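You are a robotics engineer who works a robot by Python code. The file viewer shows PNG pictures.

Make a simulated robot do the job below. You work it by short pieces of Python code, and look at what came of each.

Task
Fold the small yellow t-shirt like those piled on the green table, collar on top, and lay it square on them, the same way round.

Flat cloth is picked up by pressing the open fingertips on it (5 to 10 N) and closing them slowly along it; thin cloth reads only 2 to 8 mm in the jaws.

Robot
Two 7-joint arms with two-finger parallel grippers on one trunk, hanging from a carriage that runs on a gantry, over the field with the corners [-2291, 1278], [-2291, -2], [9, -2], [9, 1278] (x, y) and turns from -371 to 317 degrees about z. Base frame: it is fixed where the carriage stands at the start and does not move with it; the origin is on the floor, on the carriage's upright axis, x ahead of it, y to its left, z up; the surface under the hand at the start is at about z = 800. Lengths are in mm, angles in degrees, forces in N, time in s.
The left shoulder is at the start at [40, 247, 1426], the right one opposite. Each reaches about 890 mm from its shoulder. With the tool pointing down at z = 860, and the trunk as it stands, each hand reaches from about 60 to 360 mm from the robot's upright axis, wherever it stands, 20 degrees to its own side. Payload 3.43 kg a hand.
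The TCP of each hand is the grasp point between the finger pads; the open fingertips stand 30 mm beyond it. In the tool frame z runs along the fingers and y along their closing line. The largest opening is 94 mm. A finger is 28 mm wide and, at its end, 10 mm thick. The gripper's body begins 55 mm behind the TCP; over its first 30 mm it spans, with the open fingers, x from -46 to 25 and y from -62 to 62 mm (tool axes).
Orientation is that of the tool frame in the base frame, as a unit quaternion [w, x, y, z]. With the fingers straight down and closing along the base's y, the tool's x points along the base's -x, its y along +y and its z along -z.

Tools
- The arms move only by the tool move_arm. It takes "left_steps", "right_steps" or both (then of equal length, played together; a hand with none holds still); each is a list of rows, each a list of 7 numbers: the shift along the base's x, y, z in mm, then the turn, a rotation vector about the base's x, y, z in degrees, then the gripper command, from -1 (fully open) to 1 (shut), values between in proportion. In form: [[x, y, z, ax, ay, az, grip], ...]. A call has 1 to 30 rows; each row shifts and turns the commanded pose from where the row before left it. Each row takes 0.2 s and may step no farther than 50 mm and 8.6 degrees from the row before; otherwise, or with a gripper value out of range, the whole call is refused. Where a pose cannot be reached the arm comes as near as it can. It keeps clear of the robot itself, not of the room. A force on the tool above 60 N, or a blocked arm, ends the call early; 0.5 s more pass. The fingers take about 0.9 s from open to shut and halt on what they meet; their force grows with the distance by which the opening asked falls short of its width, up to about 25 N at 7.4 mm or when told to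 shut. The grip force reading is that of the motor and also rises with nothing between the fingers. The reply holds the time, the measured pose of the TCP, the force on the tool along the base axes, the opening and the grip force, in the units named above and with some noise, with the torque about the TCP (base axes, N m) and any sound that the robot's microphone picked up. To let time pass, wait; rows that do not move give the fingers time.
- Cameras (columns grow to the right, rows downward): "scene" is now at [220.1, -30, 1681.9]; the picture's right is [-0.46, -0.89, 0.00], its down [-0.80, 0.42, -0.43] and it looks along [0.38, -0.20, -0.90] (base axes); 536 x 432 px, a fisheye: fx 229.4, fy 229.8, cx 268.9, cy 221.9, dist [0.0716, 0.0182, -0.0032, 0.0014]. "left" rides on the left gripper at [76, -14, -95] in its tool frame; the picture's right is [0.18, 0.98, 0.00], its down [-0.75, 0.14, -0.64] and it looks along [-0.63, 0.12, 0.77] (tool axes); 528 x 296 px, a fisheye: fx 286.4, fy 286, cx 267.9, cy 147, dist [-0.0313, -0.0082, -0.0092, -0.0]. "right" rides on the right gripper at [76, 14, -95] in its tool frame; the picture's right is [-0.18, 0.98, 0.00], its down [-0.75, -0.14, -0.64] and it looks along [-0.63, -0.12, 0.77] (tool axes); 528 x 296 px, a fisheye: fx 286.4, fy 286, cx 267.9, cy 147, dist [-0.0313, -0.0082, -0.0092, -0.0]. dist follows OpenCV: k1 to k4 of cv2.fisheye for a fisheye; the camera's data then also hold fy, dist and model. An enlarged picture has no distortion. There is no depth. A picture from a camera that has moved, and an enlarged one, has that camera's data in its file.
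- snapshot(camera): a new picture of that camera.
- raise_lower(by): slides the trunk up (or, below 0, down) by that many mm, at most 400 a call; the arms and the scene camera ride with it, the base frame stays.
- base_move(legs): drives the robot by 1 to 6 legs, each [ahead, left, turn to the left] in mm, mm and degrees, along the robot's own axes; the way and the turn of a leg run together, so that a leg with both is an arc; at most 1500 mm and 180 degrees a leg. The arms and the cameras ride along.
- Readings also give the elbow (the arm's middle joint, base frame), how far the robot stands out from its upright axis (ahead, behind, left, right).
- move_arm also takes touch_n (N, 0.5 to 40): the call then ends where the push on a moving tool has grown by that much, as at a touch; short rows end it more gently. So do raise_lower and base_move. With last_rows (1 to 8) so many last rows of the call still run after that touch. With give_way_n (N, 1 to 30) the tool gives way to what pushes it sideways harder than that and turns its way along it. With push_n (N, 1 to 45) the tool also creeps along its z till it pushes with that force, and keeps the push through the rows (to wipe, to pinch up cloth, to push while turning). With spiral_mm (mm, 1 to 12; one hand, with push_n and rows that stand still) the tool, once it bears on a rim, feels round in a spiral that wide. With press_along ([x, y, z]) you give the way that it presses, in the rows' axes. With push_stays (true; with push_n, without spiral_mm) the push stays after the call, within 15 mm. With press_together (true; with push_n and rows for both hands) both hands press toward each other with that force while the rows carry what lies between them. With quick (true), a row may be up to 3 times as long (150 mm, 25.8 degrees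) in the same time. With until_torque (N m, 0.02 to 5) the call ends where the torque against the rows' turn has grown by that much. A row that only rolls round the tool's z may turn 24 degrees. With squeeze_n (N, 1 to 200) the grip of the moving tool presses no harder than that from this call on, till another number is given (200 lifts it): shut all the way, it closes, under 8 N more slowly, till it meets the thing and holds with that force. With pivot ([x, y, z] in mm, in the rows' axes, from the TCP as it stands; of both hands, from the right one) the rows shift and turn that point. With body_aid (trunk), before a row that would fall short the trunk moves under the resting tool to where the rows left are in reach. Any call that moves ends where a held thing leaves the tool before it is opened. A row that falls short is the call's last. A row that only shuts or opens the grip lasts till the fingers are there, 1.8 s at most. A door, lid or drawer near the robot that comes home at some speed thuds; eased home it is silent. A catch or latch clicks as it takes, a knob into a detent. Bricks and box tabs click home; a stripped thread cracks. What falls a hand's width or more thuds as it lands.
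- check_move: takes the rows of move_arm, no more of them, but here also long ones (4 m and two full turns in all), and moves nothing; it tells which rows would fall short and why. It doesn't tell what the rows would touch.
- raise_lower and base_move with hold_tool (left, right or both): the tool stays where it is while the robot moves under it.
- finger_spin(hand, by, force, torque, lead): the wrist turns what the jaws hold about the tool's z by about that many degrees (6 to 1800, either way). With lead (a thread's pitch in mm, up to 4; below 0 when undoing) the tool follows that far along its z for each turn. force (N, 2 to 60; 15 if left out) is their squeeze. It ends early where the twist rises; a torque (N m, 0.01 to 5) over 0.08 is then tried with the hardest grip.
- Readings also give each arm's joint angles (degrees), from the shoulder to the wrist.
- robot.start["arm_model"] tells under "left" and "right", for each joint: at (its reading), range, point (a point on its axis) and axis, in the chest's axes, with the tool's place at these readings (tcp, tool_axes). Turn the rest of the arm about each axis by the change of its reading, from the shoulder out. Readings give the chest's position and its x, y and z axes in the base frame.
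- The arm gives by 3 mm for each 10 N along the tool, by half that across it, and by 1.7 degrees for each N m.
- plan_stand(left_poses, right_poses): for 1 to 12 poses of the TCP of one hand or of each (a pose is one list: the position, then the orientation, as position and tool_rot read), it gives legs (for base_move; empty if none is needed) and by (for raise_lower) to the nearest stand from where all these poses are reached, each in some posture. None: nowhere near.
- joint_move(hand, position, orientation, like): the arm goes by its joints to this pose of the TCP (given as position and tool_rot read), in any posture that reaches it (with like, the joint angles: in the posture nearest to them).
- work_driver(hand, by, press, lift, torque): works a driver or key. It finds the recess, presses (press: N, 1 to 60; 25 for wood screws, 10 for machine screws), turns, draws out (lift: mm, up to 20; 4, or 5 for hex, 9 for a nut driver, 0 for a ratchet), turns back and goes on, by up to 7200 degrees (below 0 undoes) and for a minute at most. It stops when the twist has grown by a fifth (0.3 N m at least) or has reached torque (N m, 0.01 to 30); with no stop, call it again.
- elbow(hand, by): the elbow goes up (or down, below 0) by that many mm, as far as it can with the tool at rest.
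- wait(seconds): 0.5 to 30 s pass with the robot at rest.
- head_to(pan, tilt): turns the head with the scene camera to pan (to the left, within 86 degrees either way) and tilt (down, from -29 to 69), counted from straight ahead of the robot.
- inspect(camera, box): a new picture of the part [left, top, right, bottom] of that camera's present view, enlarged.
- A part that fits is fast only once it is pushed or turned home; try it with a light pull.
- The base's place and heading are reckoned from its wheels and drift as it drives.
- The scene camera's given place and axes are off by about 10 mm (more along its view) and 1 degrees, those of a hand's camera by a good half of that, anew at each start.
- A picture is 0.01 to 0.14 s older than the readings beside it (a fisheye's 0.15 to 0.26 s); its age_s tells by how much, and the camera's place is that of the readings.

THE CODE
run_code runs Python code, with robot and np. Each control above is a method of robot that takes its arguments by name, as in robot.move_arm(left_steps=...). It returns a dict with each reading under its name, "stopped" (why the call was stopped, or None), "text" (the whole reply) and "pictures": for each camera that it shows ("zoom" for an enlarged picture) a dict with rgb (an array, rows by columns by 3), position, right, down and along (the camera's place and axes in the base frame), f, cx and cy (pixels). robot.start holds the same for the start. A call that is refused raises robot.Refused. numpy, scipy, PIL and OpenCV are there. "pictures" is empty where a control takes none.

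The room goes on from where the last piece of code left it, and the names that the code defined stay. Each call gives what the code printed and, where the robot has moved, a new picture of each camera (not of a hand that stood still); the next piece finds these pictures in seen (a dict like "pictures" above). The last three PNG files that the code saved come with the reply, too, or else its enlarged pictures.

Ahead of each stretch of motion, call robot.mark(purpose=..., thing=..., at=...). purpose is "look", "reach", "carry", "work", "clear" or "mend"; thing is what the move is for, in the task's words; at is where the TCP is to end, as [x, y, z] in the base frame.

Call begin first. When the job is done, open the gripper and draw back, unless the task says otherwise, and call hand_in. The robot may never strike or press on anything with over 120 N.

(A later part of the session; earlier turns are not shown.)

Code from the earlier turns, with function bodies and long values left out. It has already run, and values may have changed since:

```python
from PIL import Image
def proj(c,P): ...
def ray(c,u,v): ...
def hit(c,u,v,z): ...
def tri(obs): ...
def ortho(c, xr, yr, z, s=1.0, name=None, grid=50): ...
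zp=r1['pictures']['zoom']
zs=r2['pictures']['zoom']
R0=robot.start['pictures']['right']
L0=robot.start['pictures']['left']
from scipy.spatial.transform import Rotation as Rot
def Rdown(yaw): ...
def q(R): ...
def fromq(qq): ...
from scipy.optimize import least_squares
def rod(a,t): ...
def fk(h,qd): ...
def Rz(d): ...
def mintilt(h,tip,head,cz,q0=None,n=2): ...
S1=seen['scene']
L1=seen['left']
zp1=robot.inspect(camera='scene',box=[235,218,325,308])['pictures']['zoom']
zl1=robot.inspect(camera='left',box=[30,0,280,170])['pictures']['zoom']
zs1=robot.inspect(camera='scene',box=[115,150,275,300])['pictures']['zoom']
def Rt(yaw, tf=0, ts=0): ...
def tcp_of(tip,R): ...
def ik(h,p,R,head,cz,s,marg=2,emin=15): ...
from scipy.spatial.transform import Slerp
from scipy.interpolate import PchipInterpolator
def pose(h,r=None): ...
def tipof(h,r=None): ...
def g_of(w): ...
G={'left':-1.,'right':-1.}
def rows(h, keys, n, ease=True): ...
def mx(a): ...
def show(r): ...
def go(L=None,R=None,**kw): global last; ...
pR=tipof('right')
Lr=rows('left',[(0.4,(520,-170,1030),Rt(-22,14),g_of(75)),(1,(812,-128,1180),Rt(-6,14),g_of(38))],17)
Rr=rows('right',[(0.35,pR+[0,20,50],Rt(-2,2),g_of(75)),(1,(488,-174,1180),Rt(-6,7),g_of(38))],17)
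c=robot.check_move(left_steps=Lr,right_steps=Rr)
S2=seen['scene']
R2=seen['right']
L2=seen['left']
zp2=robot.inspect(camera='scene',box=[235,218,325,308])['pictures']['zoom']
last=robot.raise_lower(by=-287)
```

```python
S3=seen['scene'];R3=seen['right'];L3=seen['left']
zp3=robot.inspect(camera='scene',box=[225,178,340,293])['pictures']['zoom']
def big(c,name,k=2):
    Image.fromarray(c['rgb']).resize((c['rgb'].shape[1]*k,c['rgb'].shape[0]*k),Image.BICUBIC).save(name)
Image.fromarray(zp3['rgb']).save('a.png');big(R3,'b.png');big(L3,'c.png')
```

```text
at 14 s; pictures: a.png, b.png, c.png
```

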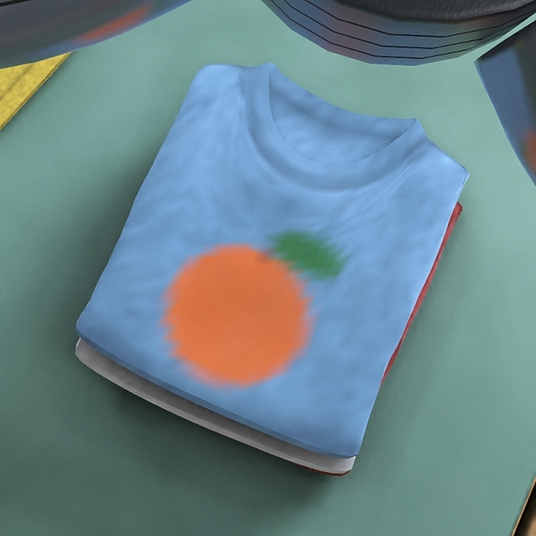

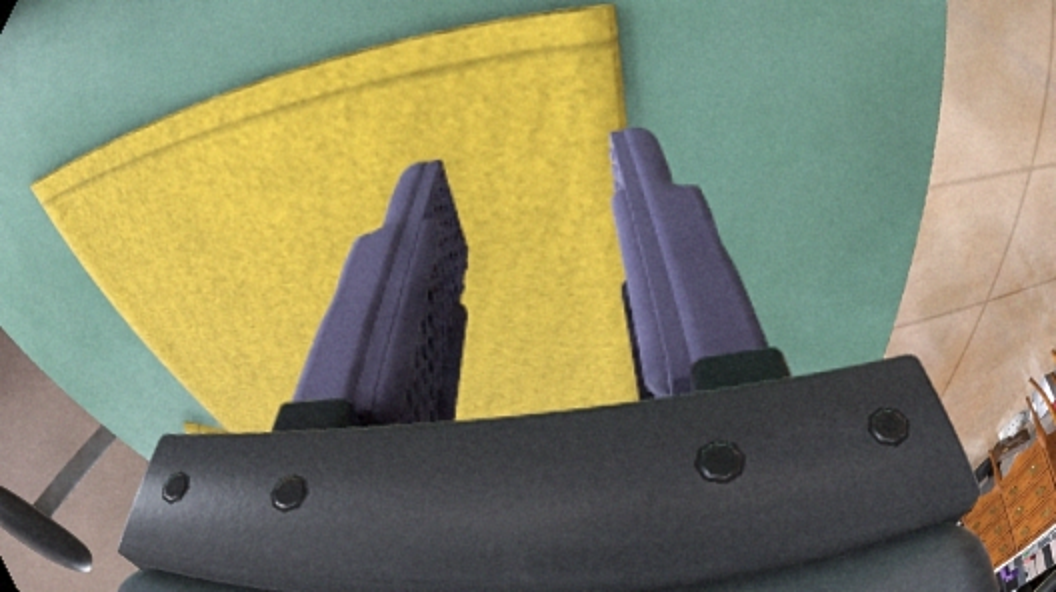

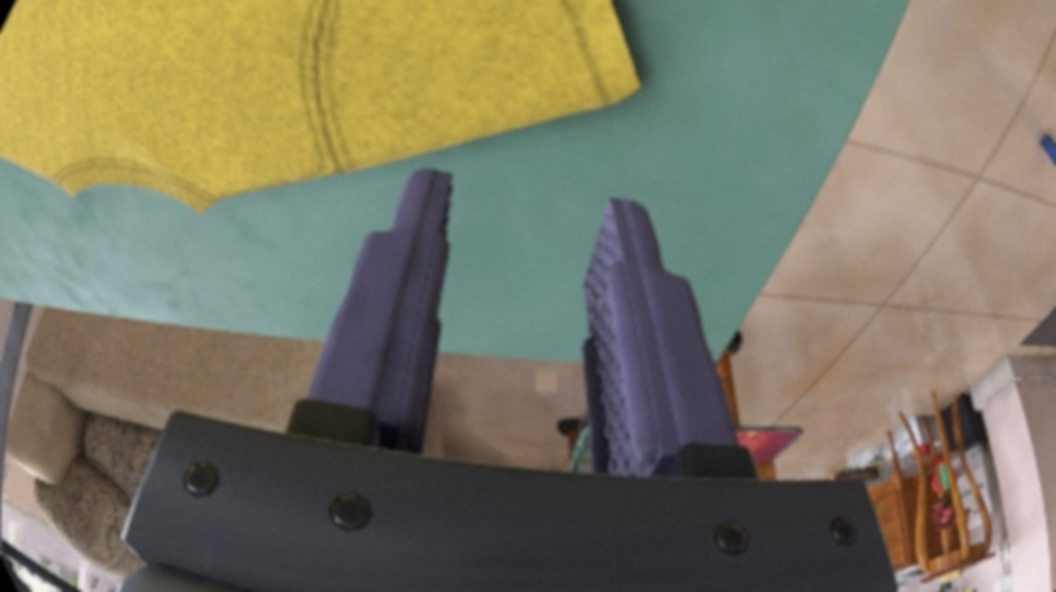

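```python
def corr(c,e):
    A=np.stack([c['right'],c['down'],c['along']],1);B=A@Rot.from_rotvec(np.radians(e[:3])).as_matrix()
    d=dict(c);d['right'],d['down'],d['along']=B.T;d['position']=c['position']+A@e[3:6];return d
SS=robot.start['pictures']['scene']
camk={id(c):k for k,cs in dict(s=[zs,zs1,zp,zp1,zp2,zp3,SS,S1,S2,S3],l=[L0,L1,L2,L3,zl1],r=[R0,R2,R3]).items() for c in cs}
h2=lambda u,v:(u/2-.25,v/2-.25)
flat=dict(hemR=[(zs,435,351),(zs1,465,254),(L0,9,45),(R3,*h2(31,186)),(zp,184,17),(zp2,95,14)],
hemL=[(zs1,311,436),(L0,175,73),(R0,475,9),(R3,*h2(613,4))],
slT=[(zs,71,249),(zs1,88,347),(L3,*h2(640,87))],slB=[(zs,127,288),(zs1,164,352),(L0,183,198)],
coL=[(zs,178,152),(zs1,148,202),(L3,*h2(202,212))],coR=[(zs,241,133),(zs1,200,153),(L3,*h2(74,197))],
srT=[(zs,389,148),(zs1,339,103),(R0,212,187),(R2,134,137)],srB=[(zs,382,205),(zs1,357,153),(R0,235,148),(R2,135,104)],
tR=[(zs,337,22),(zs1,237,12),(L2,51,58)],tL=[(L2,334,62),(SS,186,168),(S1,95,245)])
free=dict(leaf=[(zp,252,262),(zp2,291,247),(zl1,258,176),(zp3,308,255)],orange=[(zp,184,273),(zp2,229,303),(zl1,345,168),(zp3,237,315)],tipA=[(zp,297,118),(zp2,262,62),(zl1,236,329),(zp3,273,63)],tipB=[(zp,380,216),(zp2,392,117),(zl1,110,214),(zp3,416,119)],c1=[(zp,396,273),(zp2,438,169),(zl1,60,131),(zp3,469,173)],c2=[(zp,78,221),(zp2,87,318),(zl1,468,262),(zp3,76,328)],c3=[(zp,214,408),(zp2,331,430),(zp3,355,456)],c4=[(zp,248,97),(zp2,199,68),(zp3,201,68),(zl1,285,357)])
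def BA(ztab=None):
    x0=np.r_[np.zeros(18),805,np.concatenate([tri(o)[0][:2] for o in flat.values()]),np.concatenate([tri(o)[0] for o in free.values()])]
    def un(x):
        E=dict(s=x[0:6],l=x[6:12],r=x[12:18]);P={};i=19
        for n in flat: P[n]=np.r_[x[i:i+2],x[18]-(2 if n[0]=='t' else 0)];i+=2
        for n in free: P[n]=x[i:i+3];i+=3
        return E,P
    def f(x):
        E,P=un(x);res=[]
        for n,o in {**flat,**free}.items():
            for c,u,v in o:
                s=max(1.0,c['f']/500)*(3 if n in('c2','c3','c4') else 1)
                res+=list((proj(corr(c,E[camk[id(c)]]),P[n])-[u,v])/s)
        res+=list(x[0:3]/.7)+list(x[3:6]/8)+list(x[6:9]/.45)+list(x[9:12]/4)+list(x[12:15]/.45)+list(x[15:18]/4)
        if ztab: res.append((x[18]-ztab)/.7)
        return np.array(res)
    r=least_squares(f,x0,loss='soft_l1');print('rms',np.sqrt(np.mean(r.fun**2)),np.abs(r.fun).max())
    return un(r.x)
E,P=BA()
for k in E: print(k,E[k].round(2))
for k in P: print(k,P[k].round(1))
for h,c,k in(('left',L3,'l'),('right',R3,'r')):
    p,R=pose(h);w=last[h+'_width']
    for e in (np.zeros(6),E[k]):
        print(h,[(2*proj(corr(c,e),p+R.apply([x,s*w/2,30]))).round() for s in(-1,1) for x in (7,14)])
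```

```text
rms 0.594103743474213 2.7052829542215306
s [ -1.     0.38   0.11  -5.66  -6.19 -15.33]
l [ 0.27  0.06  0.35  5.29 -1.57  1.45]
r [ 0.05  0.28 -0.2   1.09  5.8   6.38]
hemR [ 438.5 -465.4  803.3]
hemL [ 478.  -138.1  803.3]
slT [823.3 -84.  803.3]
slB [ 725.6 -130.6  803.3]
coL [ 910.2 -301.6  803.3]
coR [ 898.4 -408.3  803.3]
srT [ 763.6 -601.4  803.3]
srB [ 677.9 -534.3  803.3]
tR [1040.1 -674.9  801.3]
tL [1039.9   16.2  801.3]
leaf [ 222.5 -363.2  861.9]
orange [ 239.  -308.2  865.6]
tipA [ 304.1 -475.9  848.5]
tipB [ 204.8 -480.5  855. ]
c1 [ 162.1 -463.   854.4]
c2 [ 314.2 -257.4  871.6]
c3 [ 148.  -272.7  861.5]
c4 [ 337.1 -442.9  863.5]
left [array([467., 178.]), array([470., 153.]), array([612., 202.]), array([619., 178.])]
left [array([443., 187.]), array([446., 162.]), array([590., 209.]), array([597., 185.])]
right [array([457., 205.]), array([450., 181.]), array([607., 180.]), array([604., 156.])]
right [array([448., 178.]), array([440., 153.]), array([603., 152.]), array([600., 126.])]
at 14 s; pictures: none, as the robot has not moved
```

```python
tipobs=[]
for h,c,k,uv in(('left',L3,'l',[(450,172),(612,198)]),('right',R3,'r',[(441,160),(611,131)])):
    p,R=pose(h);w=last[h+'_width']+2.4
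    for s,o in zip((-1,1),uv): tipobs.append((c,k,p+R.apply([12,s*w/2,30]),h2(*o)))
def BA(ztab=None):
    x0=np.r_[np.zeros(18),805,np.concatenate([tri(o)[0][:2] for o in flat.values()]),np.concatenate([tri(o)[0] for o in free.values()])]
    def un(x):
        E=dict(s=x[0:6],l=x[6:12],r=x[12:18]);P={};i=19
        for n in flat: P[n]=np.r_[x[i:i+2],x[18]-(2 if n[0]=='t' else 0)];i+=2
        for n in free: P[n]=x[i:i+3];i+=3
        return E,P
    def f(x):
        E,P=un(x);res=[]
        for n,o in {**flat,**free}.items():
            for c,u,v in o:
                s=max(1.0,c['f']/500)*(3 if n in('c2','c3','c4') else 1)
                res+=list((proj(corr(c,E[camk[id(c)]]),P[n])-[u,v])/s)
        for c,k,X,uv in tipobs: res+=list((proj(corr(c,E[k]),X)-uv)/[1.5,4])
        res+=list(x[0:3]/.7)+list(x[3:6]/8)+list(x[6:9]/.45)+list(x[9:12]/4)+list(x[12:15]/.45)+list(x[15:18]/4)
        if ztab: res.append((x[18]-ztab)/.7)
        return np.array(res)
    r=least_squares(f,x0,loss='soft_l1');print('rms',np.sqrt(np.mean(r.fun**2)),np.abs(r.fun).max())
    return un(r.x)
E,P=BA()
for k in E: print(k,E[k].round(2))
print({k:P[k].round(1).tolist() for k in P})
a=np.radians(-6.8);U=np.array([np.cos(a),np.sin(a),0]);V=np.array([-np.sin(a),np.cos(a),0])
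gl=P['slT']+1*U-42*V;gr=P['hemL']+22*U-28*V
print(gl,gr)
gl[2]=gr[2]=811
Lr=rows('left',[(1,gl,Rt(-6.8,13),g_of(38))],6);Rr=rows('right',[(1,gr,Rt(-6.8,5),g_of(38))],6)
c=robot.check_move(left_steps=Lr,right_steps=Rr);print(c['text'])
if 'short' not in c['text']:
    robot.mark(purpose='reach',thing='yellow t-shirt: left sleeve and hem corner',at=[float(gl[0])-7,float(gl[1]),833])
    go(Lr,Rr)
    st=lambda h,n:[[0,0,0,0,0,0,G[h]]]*n
    go(st('left',3),st('right',3),push_n=8)
```

```text
rms 0.591916907510569 2.3619556881544668
s [ -1.03   0.43   0.21  -5.1   -7.14 -15.07]
l [ 0.23  0.07  0.42  2.8  -2.47  2.53]
r [ 0.12  0.14 -0.17  0.43  5.77  7.77]
{'hemR': [438.3, -467.3, 802.0], 'hemL': [478.5, -139.4, 802.0], 'slT': [824.2, -86.2, 802.0], 'slB': [726.3, -132.6, 802.0], 'coL': [910.7, -304.0, 802.0], 'coR': [898.8, -410.8, 802.0], 'srT': [763.3, -603.7, 802.0], 'srB': [677.8, -536.4, 802.0], 'tR': [1040.2, -677.8, 800.0], 'tL': [1041.2, 14.2, 800.0], 'leaf': [222.0, -364.0, 862.6], 'orange': [238.3, -308.5, 868.3], 'tipA': [303.3, -477.4, 847.7], 'tipB': [204.1, -482.0, 854.0], 'c1': [161.5, -464.5, 853.3], 'c2': [314.2, -259.7, 868.5], 'c3': [147.5, -273.8, 860.5], 'c4': [336.3, -444.5, 862.7]}
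[ 820.20406677 -127.9973624   801.98543605] [ 497.05701228 -169.81741429  801.98543605]
every row is in reach
left tip [ 819.7 -128.5  810.5] F [-1.5, 1.5, -0.3] w 37.0 gf 0.1 q [61.9, 6.9, -1.7, 35.3, -0.8, -85.0, 22.4] elb [451.0, 49.0, 1010.0]
right tip [ 496.  -169.1  810.7] F [0.3, 1.7, -0.1] w 38.3 gf 0.0 q [98.2, -14.2, -111.1, 63.2, -69.2, 13.3, 143.0] elb [228.0, -308.0, 1176.1]
stopped None base [0.5, 2.8, -33.3] chest [-0.0, 1.2, 1141.1]
["left joints allow a turn about the tool's z of: [230.0, -190.0]", "right joints allow a turn about the tool's z of: [40.0, -340.0]"]
left tip [ 822.3 -129.1  805.3] F [-3.4, 2.0, 6.8] w 37.0 gf 0.1 q [62.7, 6.9, -1.8, 33.0, -0.8, -83.4, 22.3] elb [452.0, 48.0, 1014.0]
right tip [ 497.6 -169.5  804.3] F [-0.4, 1.0, 0.9] w 38.3 gf 0.1 q [97.4, -14.5, -111.5, 62.3, -68.8, 13.1, 142.6] elb [228.0, -307.0, 1171.0]
stopped None base [0.5, 2.8, -33.3] chest [0.3, 1.2, 1141.3]
["left joints allow a turn about the tool's z of: [230.0, -180.0]", "right joints allow a turn about the tool's z of: [40.0, -340.0]"]
at 17 s; pictures: scene, right, left
```

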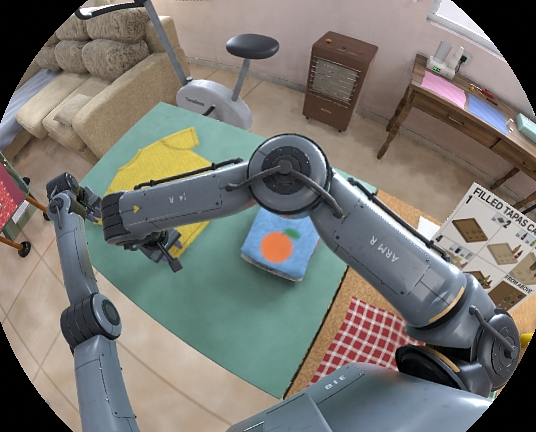

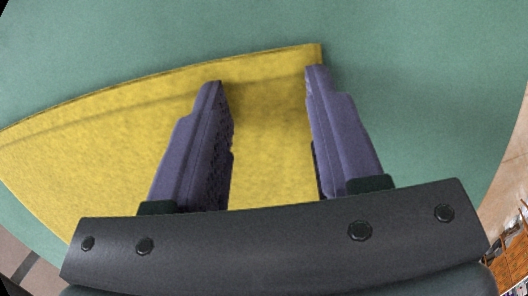

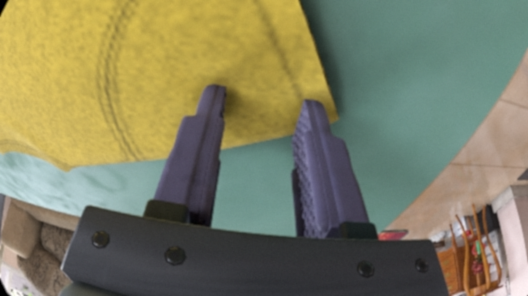

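```python
def pinchrows(h,nst=4,n=8):
    return st(h,nst)+[[0,0,0,0,0,0,float(g)] for g in np.linspace(G[h],1,n+1)[1:]]+[[0,0,0,0,0,0,1.]]*2
robot.mark(purpose='reach',thing='yellow t-shirt: pinch left sleeve and hem corner',at=[815,-129,834])
go(pinchrows('left',5),pinchrows('right',5),push_n=8)
```

```text
left tip [ 824.5 -130.1  805.4] F [-2.1, 1.9, 7.7] w 2.8 gf 5.9 q [62.7, 6.9, -2.0, 32.8, -0.7, -82.9, 22.3] elb [452.0, 48.0, 1015.0]
right tip [ 499.5 -170.1  803.3] F [1.7, 1.6, 7.8] w 4.0 gf 25.0 q [97.3, -15.1, -111.8, 61.7, -69.1, 12.8, 142.3] elb [229.0, -304.0, 1170.0]
stopped None base [0.5, 2.8, -33.3] chest [1.2, 0.8, 1141.1]
["left joints allow a turn about the tool's z of: [230.0, -180.0]", "right joints allow a turn about the tool's z of: [40.0, -340.0]"]
at 25 s; pictures: scene, right, left
```

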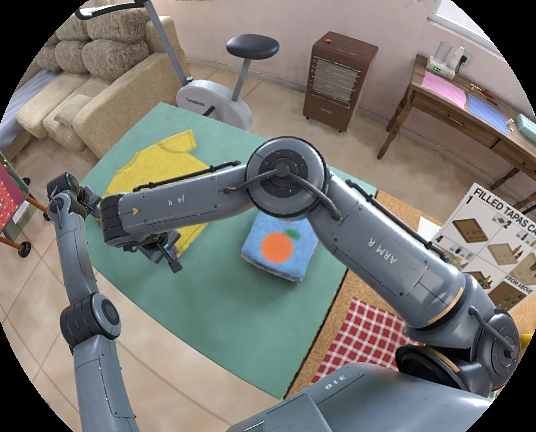

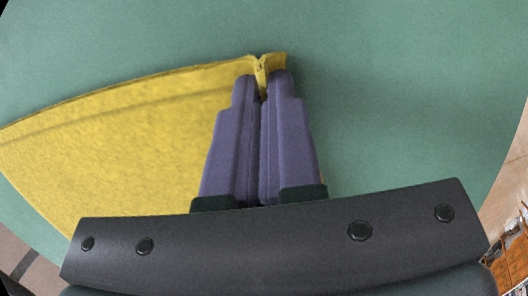

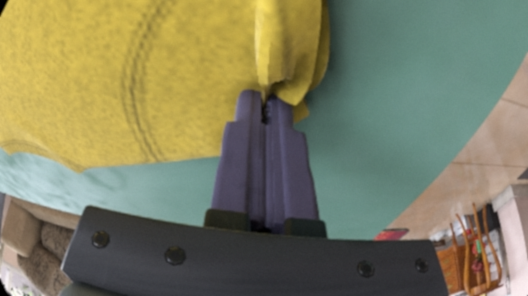

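```python
a=robot.inspect(camera='left',box=[200,0,360,150]);b=robot.inspect(camera='right',box=[200,20,330,130])
print(a['text'])
```

```text
2.86 times; it has an f, cx and cy of its own
at 25 s; pictures: 037_zoom.png, 038_zoom.png
```

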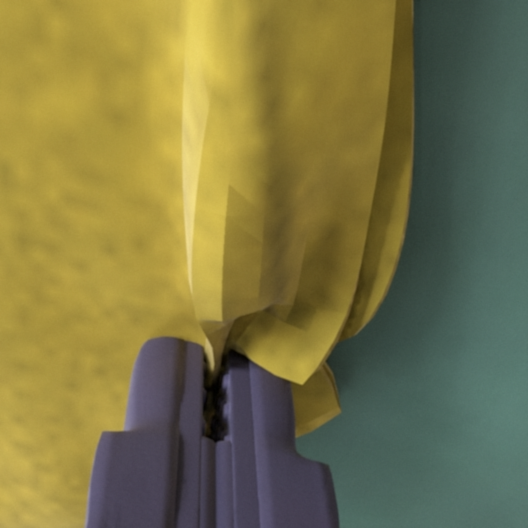

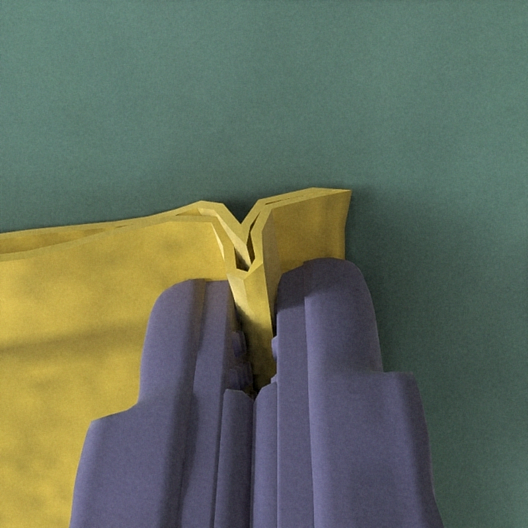

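```python
pL=tipof('left');pR=tipof('right');D=np.array([-45,185,0.])
Lr=rows('left',[(0.15,pL+0.05*D+[0,0,12],Rt(-6.8,13),1),(1,pL+D+[0,0,22],Rt(-6.8,10),1)],16)
Rr=rows('right',[(0.15,pR+0.05*D+[0,0,12],Rt(-6.8,5,3),1),(1,pR+D+[0,0,22],Rt(-6.8,8,22),1)],16)
c=robot.check_move(left_steps=Lr,right_steps=Rr);print(c['text'])
if 'short' not in c['text']:
    robot.mark(purpose='work',thing='yellow t-shirt: draw it within reach',at=[float(v) for v in pL+D+[-5,0,52]])
    go(Lr,Rr)
```

```text
every row is in reach
left tip [777.   56.1 822.7] F [0.3, -0.7, -1.2] w 2.5 gf 5.4 q [40.6, 12.5, 21.0, 74.3, -17.8, -107.1, 18.5] elb [411.0, 127.0, 908.0]
right tip [452.   15.2 820.7] F [0.5, 0.2, 0.0] w 3.9 gf 24.9 q [89.7, -12.7, -98.1, 80.2, -58.6, 2.2, 159.0] elb [227.0, -316.0, 1133.0]
stopped None base [0.5, 2.8, -33.3] chest [-0.1, 1.1, 1138.8]
["left joints allow a turn about the tool's z of: [0.0, -220.0]", "right joints allow a turn about the tool's z of: [30.0, -360.0]"]
at 29 s; pictures: scene, right, left
```

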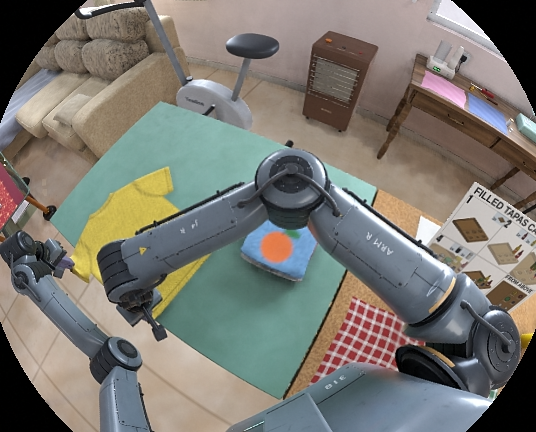

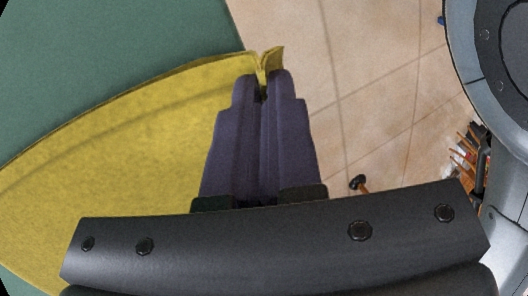

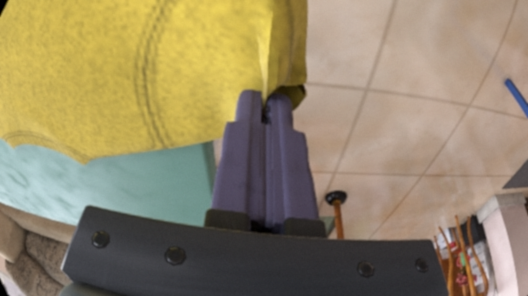

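```python
def C(c,k): return corr(c,E[k])
z=robot.inspect(camera='scene',box=[50,150,230,330])['pictures']['zoom']
Image.fromarray(z['rgb']).save('a.png')
ortho(C(z,'s'),(350,950),(-500,150),802,1.4,'b.png')
ortho(C(seen['left'],'l'),(650,950),(-300,150),802,2,'c.png')
zz=z
```

```text
at 29 s; pictures: a.png, b.png, c.png
```

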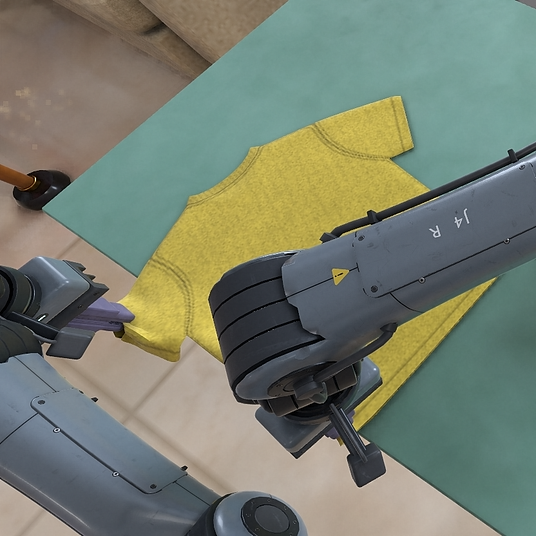

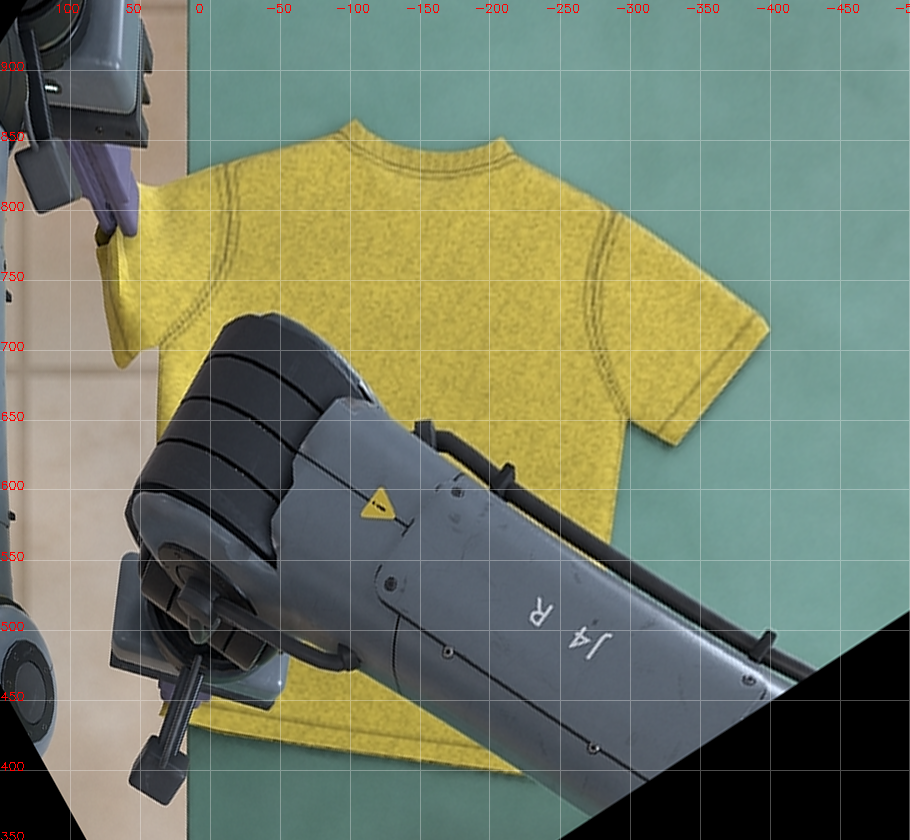

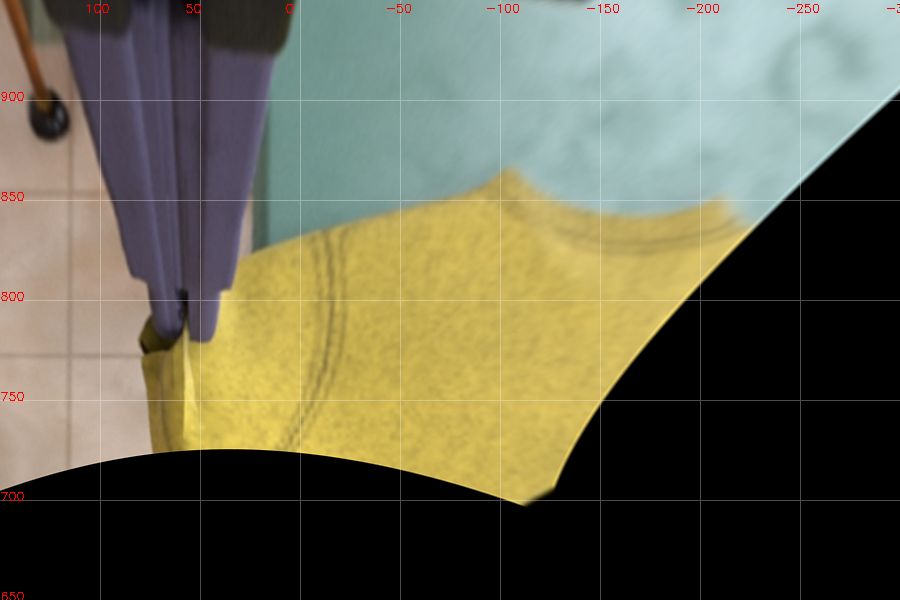

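```python
def frame(H_,ang):
    global H,U,V,YAW
    a=np.radians(ang);H=np.array([*H_,0.]);U=np.array([np.cos(a),np.sin(a),0]);V=np.array([-np.sin(a),np.cos(a),0]);YAW=ang
def W(u,v,z): return H+u*U+v*V+[0,0,z]
def uv(p): d=np.array([p[0],p[1],0])-H;return round(d@U,1),round(d@V,1)
frame((412.6,-99.5),-7.4)
uL,vL=uv(tipof('left'));uR,vR=uv(tipof('right'));print(uL,vL,uR,vR)
def arc(u,v0,v1,hgt,z0,z1,Ra,Rb,n=8):
    ks=[];sl_=Slerp([0,1],Rot.concatenate([Ra,Rb]))
    for t in np.linspace(0,1,n+1)[1:]:
        th=np.pi*(0.08+0.86*t);c0,c1=np.cos(np.pi*.08),np.cos(np.pi*.94)
        f=(c0-np.cos(th))/(c0-c1);s=np.sin(th)-((1-t)*np.sin(np.pi*.08)+t*np.sin(np.pi*.94))
        ks.append((t,W(u,v0+(v1-v0)*f,z0+(z1-z0)*t+hgt*s/0.78),sl_(t),1))
    return ks
kL=arc(uL,vL,-22,72,tipof('left')[2],816,pose('left')[1],Rt(YAW,13,22))
kR=arc(uR,vR,60,17,tipof('right')[2],814,pose('right')[1],Rt(YAW,3,40))
print([ (uv(k[1])[1],k[1][2].round()) for k in kL]);print([ (uv(k[1])[1],k[1][2].round()) for k in kR])
Lr=rows('left',kL,20);Rr=rows('right',kR,20);print(mx(Lr),mx(Rr))
c=robot.check_move(left_steps=Lr,right_steps=Rr);print(c['text'])
if 'short' not in c['text']:
    robot.mark(purpose='work',thing='yellow t-shirt: fold the left side over',at=[float(v) for v in tcp_of(kL[-1][1],kL[-1][2])])
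    go(Lr,Rr)
```

```text
341.3 201.3 24.3 118.8
[(np.float64(185.6), np.float64(851.0)), (np.float64(159.2), np.float64(873.0)), (np.float64(124.9), np.float64(887.0)), (np.float64(86.8), np.float64(892.0)), (np.float64(49.1), np.float64(885.0)), (np.float64(16.1), np.float64(869.0)), (np.float64(-8.5), np.float64(845.0)), (np.float64(-22.0), np.float64(816.0))]
[(np.float64(114.7), np.float64(827.0)), (np.float64(107.7), np.float64(831.0)), (np.float64(98.7), np.float64(834.0)), (np.float64(88.7), np.float64(834.0)), (np.float64(78.7), np.float64(832.0)), (np.float64(70.0), np.float64(828.0)), (np.float64(63.5), np.float64(822.0)), (np.float64(60.0), np.float64(814.0))]
(np.float64(20.5), np.float64(1.4)) (np.float64(5.8), np.float64(1.2))
every row is in reach
left tip [ 749.4 -165.3  816.2] F [-0.2, 0.2, -1.9] w 2.5 gf 5.8 q [63.4, 3.3, -24.5, 35.8, -13.3, -98.1, 45.2] elb [436.0, 18.0, 1012.0]
right tip [445.3 -43.3 814.3] F [0.7, 1.0, 0.0] w 3.9 gf 25.1 q [81.5, 4.9, -95.8, 85.4, -48.2, 12.4, 147.5] elb [182.0, -409.0, 1086.0]
stopped None base [0.5, 2.8, -33.3] chest [0.1, 1.2, 1139.0]
["left joints allow a turn about the tool's z of: [240.0, -170.0]", "right joints allow a turn about the tool's z of: [40.0, -360.0]"]
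at 34 s; pictures: scene, right, left
```

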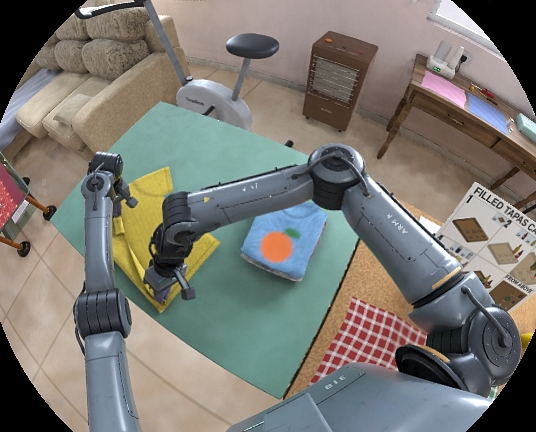

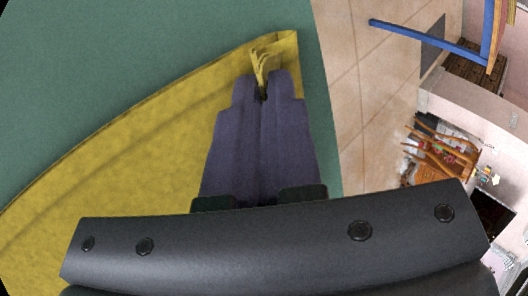

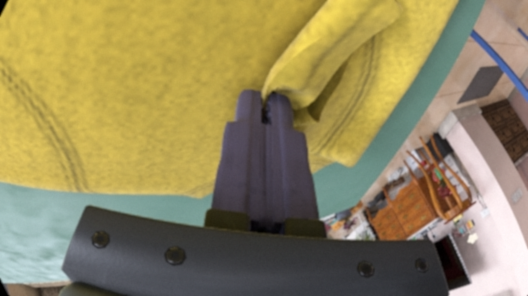

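```python
def sview(name='b.png',box=[60,150,240,330],xr=(350,950),yr=(-450,100),z=805,s=1.4,raw='a.png'):
    zc=robot.inspect(camera='scene',box=box)['pictures']['zoom']
    if raw: Image.fromarray(zc['rgb']).save(raw)
    ortho(C(zc,'s'),xr,yr,z,s,name);return zc
zz=sview()
b=robot.inspect(camera='right',box=[200,0,340,130]);Image.fromarray(b['pictures']['zoom']['rgb']).save('c.png')
print(uv(hit(C(seen['right'],'r'),297,31,806)),uv(hit(C(seen['left'],'l'),352,166,806)),uv(hit(C(seen['left'],'l'),458,2,806)))
```

```text
(np.float64(5.1), np.float64(92.7)) (np.float64(448.8), np.float64(95.0)) (np.float64(265.2), np.float64(98.8))
at 34 s; pictures: a.png, b.png, c.png
```

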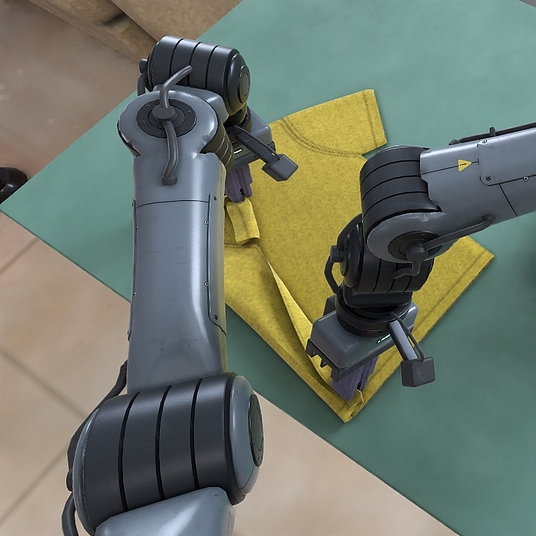

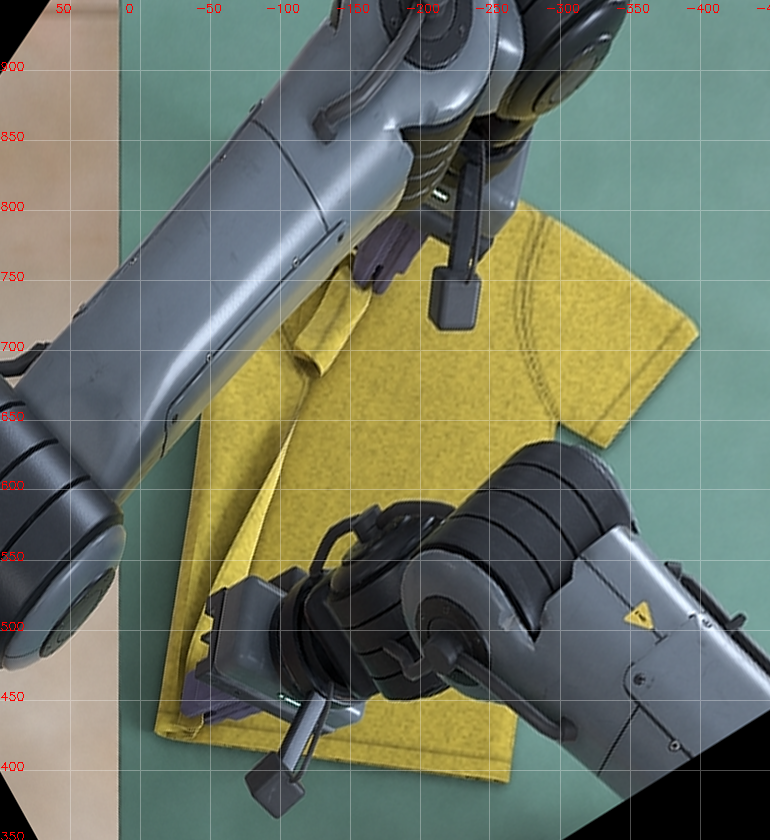

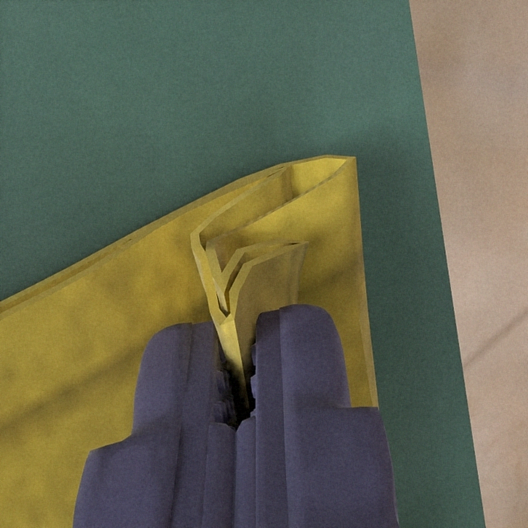

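```python
sl2=[90,-10,-105,65,-70,10,140];sr2=[62,5,-20,35,-10,-85,20];sr3=[88,0,-105,40,-70,15,110]
A_=W(338,-217,803);B_=W(22,-137,803);print(A_,B_)
for head in (-15,-10,-5,0):
    print(head)
    for tip,R in [(B_,Rt(YAW,0)),(B_,Rt(YAW,6)),(W(22,-60,814),Rt(YAW,3,-40))]:
        print('  L',ik('left',tcp_of(tip,R),R,head,1140,sl2))
    for tip,R in [(A_,Rt(YAW,5)),(A_,Rt(YAW,10)),(A_,Rt(YAW,14)),(W(341,22,816),Rt(YAW,25,0))]:
        print('  R',ik('right',tcp_of(tip,R),R,head,1140,sr3))
```

```text
[ 719.83620843 -358.22555388  803.        ] [ 416.77176884 -238.19245237  803.        ]
-15
  L (11.4, array([ 90., -14., -99.,  60., -82.,   6., 170.]), array([ 384.,   37., 1136.]))
  L (22.5, array([ 89., -13., -97.,  64., -82.,  -1., 170.]), array([ 387.,   42., 1129.]))
  L (0.0, array([ 67.,  34., -79., 109., -53., -12., 162.]), array([ 412.,  312., 1029.]))
  R (48.1, array([  90.,   -5., -145.,   17.,  -46.,   44.,  131.]), array([ 311., -291., 1112.]))
  R (33.5, array([  89.,   -5., -145.,   17.,  -44.,   43.,  132.]), array([ 311., -289., 1109.]))
  R (21.8, array([  89.,   -5., -145.,   16.,  -43.,   41.,  133.]), array([ 311., -288., 1106.]))
  R (9.1, array([ 70., -21., -24.,  17., -14., -62.,  37.]), array([ 302., -198., 1063.]))
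-10
  L (0.0, array([  91.,  -20., -100.,   57.,  -81.,    6.,  170.]), array([ 360.,   39., 1139.]))
  L (10.2, array([ 89., -19., -98.,  60., -82.,  -1., 170.]), array([ 362.,   43., 1131.]))
  L (0.0, array([ 66.,  27., -78., 104., -56., -11., 158.]), array([ 392.,  309., 1019.]))
  R (34.4, array([  90.,    0., -145.,   18.,  -49.,   45.,  129.]), array([ 333., -291., 1114.]))
  R (19.5, array([  90.,   -0., -145.,   17.,  -48.,   44.,  130.]), array([ 333., -290., 1112.]))
  R (7.7, array([  89.,   -0., -145.,   17.,  -47.,   43.,  131.]), array([ 333., -289., 1109.]))
  R (7.4, array([  88.,  -21., -145.,   16.,  -45.,   30.,  150.]), array([ 325., -168., 1106.]))
-5
  L (16.4, array([ 87., -21., -94.,  58., -82.,  -1., 166.]), array([ 352.,   65., 1122.]))
  L (11.5, array([ 87., -21., -94.,  62., -82.,  -7., 170.]), array([ 352.,   65., 1121.]))
  L (0.0, array([ 76.,  21., -90., 101., -48.,  -5., 161.]), array([ 385.,  308., 1061.]))
  R (21.2, array([  90.,    5., -145.,   19.,  -53.,   47.,  127.]), array([ 355., -291., 1117.]))
  R (6.1, array([  90.,    5., -145.,   18.,  -52.,   45.,  128.]), array([ 355., -290., 1114.]))
  R (0.0, array([  90.,    7., -133.,   20.,  -57.,   34.,  120.]), array([ 354., -299., 1119.]))
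  R (0.0, array([  88.,  -13., -123.,   16.,  -57.,   14.,  134.]), array([ 349., -174., 1113.]))
0
  L (35.1, array([ 85., -21., -92.,  62., -79.,  -4., 165.]), array([ 344.,   96., 1114.]))
  L (29.9, array([ 83., -21., -90.,  64., -81., -12., 166.]), array([ 343.,   96., 1105.]))
  L (0.0, array([ 76.,  15., -90.,  96., -49.,  -3., 158.]), array([ 365.,  304., 1059.]))
  R (8.5, array([  91.,   10., -145.,   19.,  -57.,   48.,  125.]), array([ 377., -290., 1119.]))
  R (0.0, array([  91.,   13., -131.,   21.,  -63.,   34.,  117.]), array([ 375., -301., 1123.]))
  R (0.0, array([  90.,   23., -108.,   33.,  -67.,   10.,  112.]), array([ 364., -350., 1130.]))
  R (0.0, array([  89.,    4., -104.,   37.,  -62.,   -6.,  133.]), array([ 380., -237., 1128.]))
at 34 s; pictures: none, as the robot has not moved
```

```python
pL=tipof('left');pR=tipof('right');RL=pose('left')[1];RR=pose('right')[1]
Lr=rows('left',[(0.3,pL+[0,0,4],RL,g_of(20)),(0.5,pL+[0,0,6]-4*V,RL,g_of(24)),(0.75,pL-30*V+[-4,0,25],RL,g_of(30)),(1,pL-50*V+[-20,0,75],Rt(YAW,16,15),g_of(38))],12,ease=False)
Rr=rows('right',[(0.3,pR+[0,0,6],RR,g_of(20)),(0.5,pR+[0,0,8]-4*V,RR,g_of(24)),(0.75,pR-30*V+[0,0,25],RR,g_of(30)),(1,pR-55*V+[0,0,80],Rt(YAW,5,25),g_of(38))],12,ease=False)
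for a in (Lr,Rr):
    for i in range(6): a[i][6]=g_of(24)
c=robot.check_move(left_steps=Lr,right_steps=Rr);print(c['text'])
if 'short' not in c['text']:
    robot.mark(purpose='clear',thing='yellow t-shirt: let go of the left flap',at=[float(v) for v in pL-50*V+[-28,-8,103]])
    go(Lr,Rr)
    zz=sview()
```

```text
every row is in reach
left tip [ 722.  -214.8  890.2] F [0.9, 0.8, -0.1] w 38.5 gf 0.1 q [62.9, 0.4, -20.0, 48.5, -13.2, -105.4, 45.9] elb [427.0, 6.0, 1012.0]
right tip [437.2 -97.3 894.8] F [-1.0, -0.3, -3.0] w 38.0 gf 0.1 q [96.1, 5.5, -93.4, 90.9, -62.1, 13.7, 155.0] elb [182.0, -413.0, 1174.0]
stopped None base [0.5, 2.8, -33.3] chest [-0.1, 1.2, 1139.9]
["left joints allow a turn about the tool's z of: [40.0, -80.0]", "right joints allow a turn about the tool's z of: [20.0, -190.0]"]
at 37 s; pictures: scene, right, left, a.png, b.png
```

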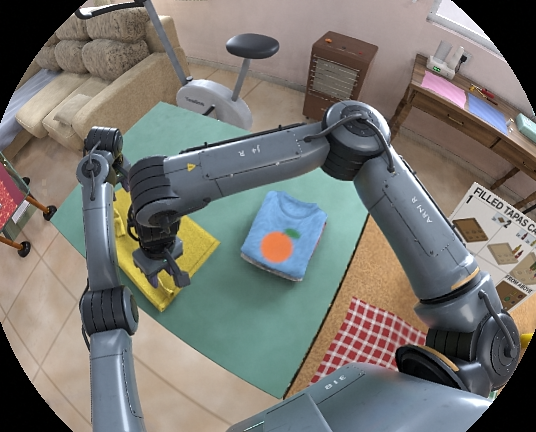

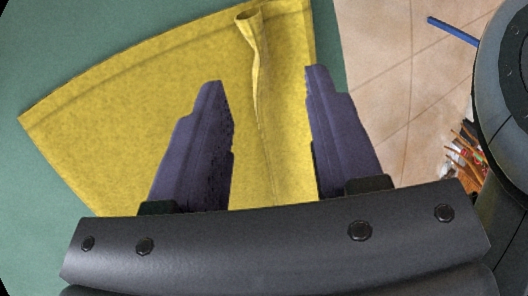

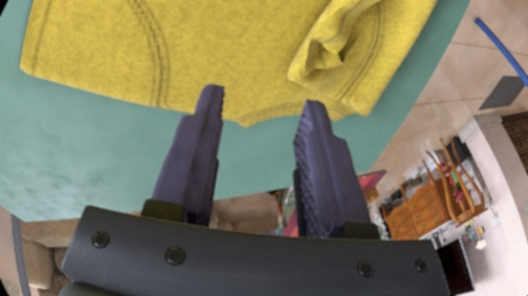

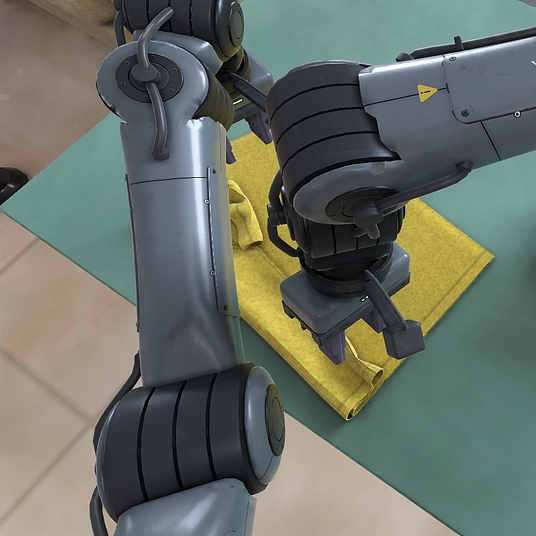

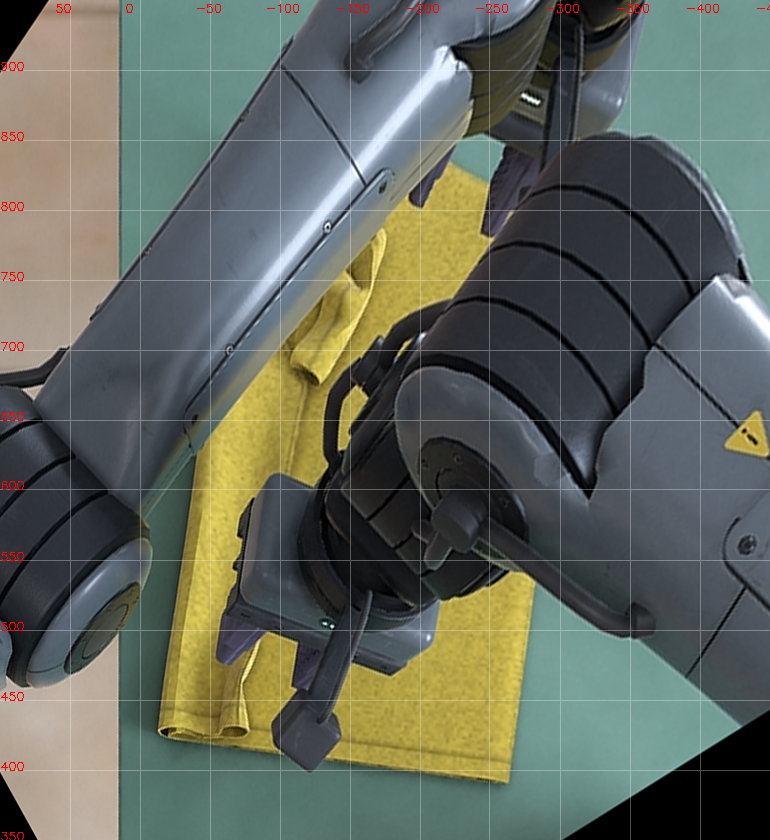

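```python
a=robot.inspect(camera='left',box=[260,0,440,130])['pictures']['zoom'];Image.fromarray(a['rgb']).save('a.png')
b=robot.inspect(camera='right',box=[200,0,340,130])['pictures']['zoom'];Image.fromarray(b['rgb']).save('b.png')
ortho(C(seen['left'],'l'),(650,900),(-430,20),806,2,'c.png')
```

```text
at 37 s; pictures: a.png, b.png, c.png
```

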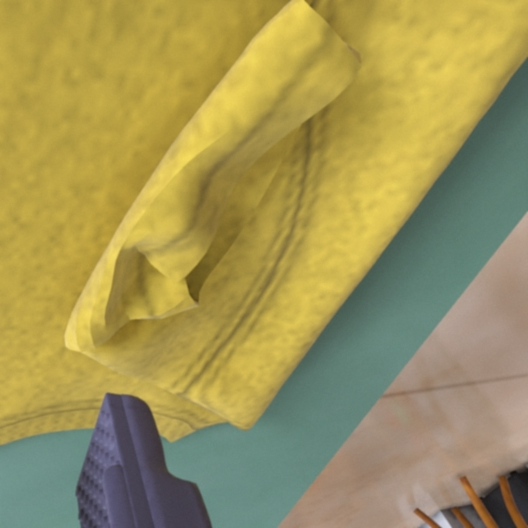

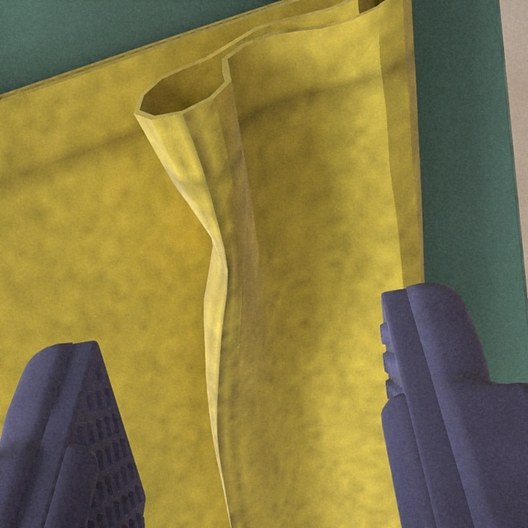

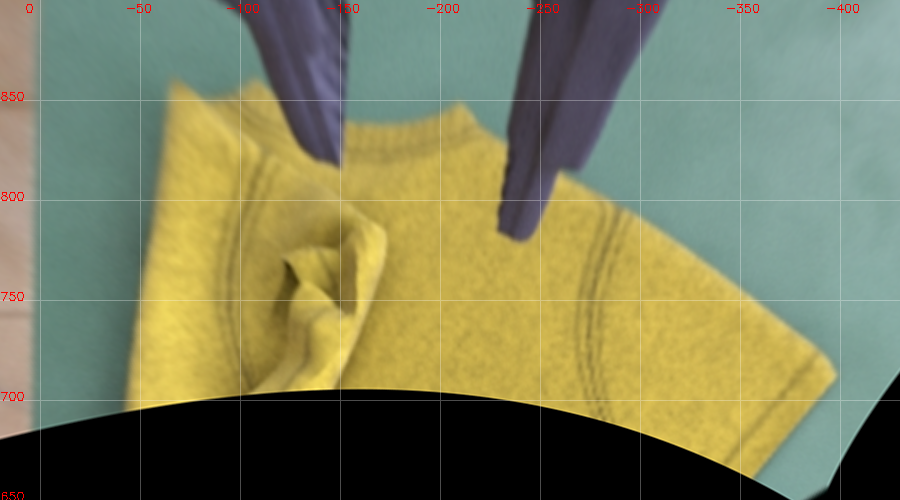

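```python
ql=last['left_joint angles'];qr=last['right_joint angles']
A_=W(338,-221,803);B_=W(22,-138,803)
for head in (-44,-48,-52):
    print(head)
    for tip,R in [(A_,Rt(YAW,4)),(A_,Rt(YAW,9)),(A_,Rt(YAW,14)),(W(341,-87,890),Rt(YAW,12,-10)),(W(341,25,816),Rt(YAW,12,-25))]:
        print('  L',ik('left',tcp_of(tip,R),R,head,1140,ql))
    for tip,R in [(B_,Rt(YAW,4)),(B_,Rt(YAW,9)),(W(22,-60,814),Rt(YAW,10,0)),(W(22,-60,814),Rt(YAW,20,0)),(W(22,-60,814),Rt(YAW,30,-12))]:
        print('  R',ik('right',tcp_of(tip,R),R,head,1140,qr))
```

```text
-44
  L (18.4, array([ 73.,  -1.,  -3.,  15.,  -0., -81.,  38.]), array([ 434.,  -87., 1069.]))
  L (7.9, array([ 73.,  -1.,  -7.,  15.,  -0., -79.,  40.]), array([ 431.,  -90., 1068.]))
  L (0.0, array([ 69.,  -1., -11.,  21.,  -5., -80.,  47.]), array([ 429.,  -85., 1048.]))
  L (0.0, array([  50.,    4.,   13.,   71.,  -12., -106.,   36.]), array([421., -19., 944.]))
  L (0.0, array([  41.,   -2.,   45.,   83.,  -18., -102.,   17.]), array([379.,  -9., 898.]))
  R (0.0, array([  99.,  -10., -110.,   76.,  -68.,   11.,  140.]), array([ 153., -368., 1181.]))
  R (0.0, array([  99.,   -7., -109.,   82.,  -66.,    4.,  143.]), array([ 143., -386., 1180.]))
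  R (0.0, array([ 100.,  -16., -107.,   80.,  -67.,    4.,  150.]), array([ 168., -337., 1184.]))
  R (0.0, array([  99.,  -11., -106.,   91.,  -63.,  -10.,  155.]), array([ 157., -362., 1180.]))
  R (0.0, array([ 102.,  -19., -111.,   94.,  -68.,  -23.,  163.]), array([ 173., -321., 1192.]))
-48
  L (6.0, array([ 73.,   3.,  -2.,  15.,  -0., -83.,  38.]), array([ 445., -100., 1069.]))
  L (0.0, array([ 67.,   4.,  -5.,  26.,  -7., -86.,  46.]), array([ 441.,  -92., 1036.]))
  L (0.0, array([ 61.,   5.,  -8.,  38.,  -8., -87.,  49.]), array([ 434.,  -79., 1001.]))
  L (0.0, array([  47.,    7.,   17.,   77.,  -11., -108.,   34.]), array([423., -29., 931.]))
  L (0.0, array([  40.,   -1.,   49.,   87.,  -17., -104.,   15.]), array([380., -24., 892.]))
  R (0.0, array([  99.,  -15., -111.,   71.,  -67.,   13.,  138.]), array([ 144., -350., 1181.]))
  R (0.0, array([  99.,  -12., -110.,   78.,  -65.,    6.,  141.]), array([ 133., -370., 1180.]))
  R (0.0, array([ 100.,  -20., -107.,   76.,  -66.,    5.,  148.]), array([ 156., -323., 1184.]))
  R (0.0, array([  99.,  -15., -107.,   87.,  -62.,   -8.,  153.]), array([ 144., -350., 1180.]))
  R (0.0, array([  99.,  -21., -108.,   91.,  -69.,  -24.,  158.]), array([ 158., -320., 1178.]))
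-52
  L (0.0, array([ 66.,   8.,   1.,  28.,  -8., -91.,  45.]), array([ 452., -101., 1030.]))
  L (0.0, array([ 59.,   8.,  -1.,  40.,  -8., -92.,  47.]), array([443., -91., 996.]))
  L (0.0, array([ 55.,   9.,  -5.,  47.,  -8., -92.,  49.]), array([437., -80., 973.]))
  L (0.0, array([  44.,    9.,   21.,   81.,  -11., -110.,   33.]), array([424., -39., 920.]))
  L (0.0, array([  39.,    1.,   53.,   90.,  -15., -106.,   12.]), array([382., -39., 888.]))
  R (0.0, array([ 100.,  -21., -112.,   66.,  -67.,   16.,  135.]), array([ 134., -331., 1180.]))
  R (0.0, array([  99.,  -17., -110.,   73.,  -65.,    7.,  137.]), array([ 123., -354., 1177.]))
  R (7.1, array([ 85., -21., -90.,  70., -81., -13., 135.]), array([ 136., -330., 1111.]))
  R (0.0, array([  99.,  -19., -107.,   84.,  -61.,   -7.,  150.]), array([ 131., -338., 1180.]))
  R (0.0, array([ 86., -21., -98.,  86., -78., -35., 147.]), array([ 136., -330., 1115.]))
at 37 s; pictures: none, as the robot has not moved
```

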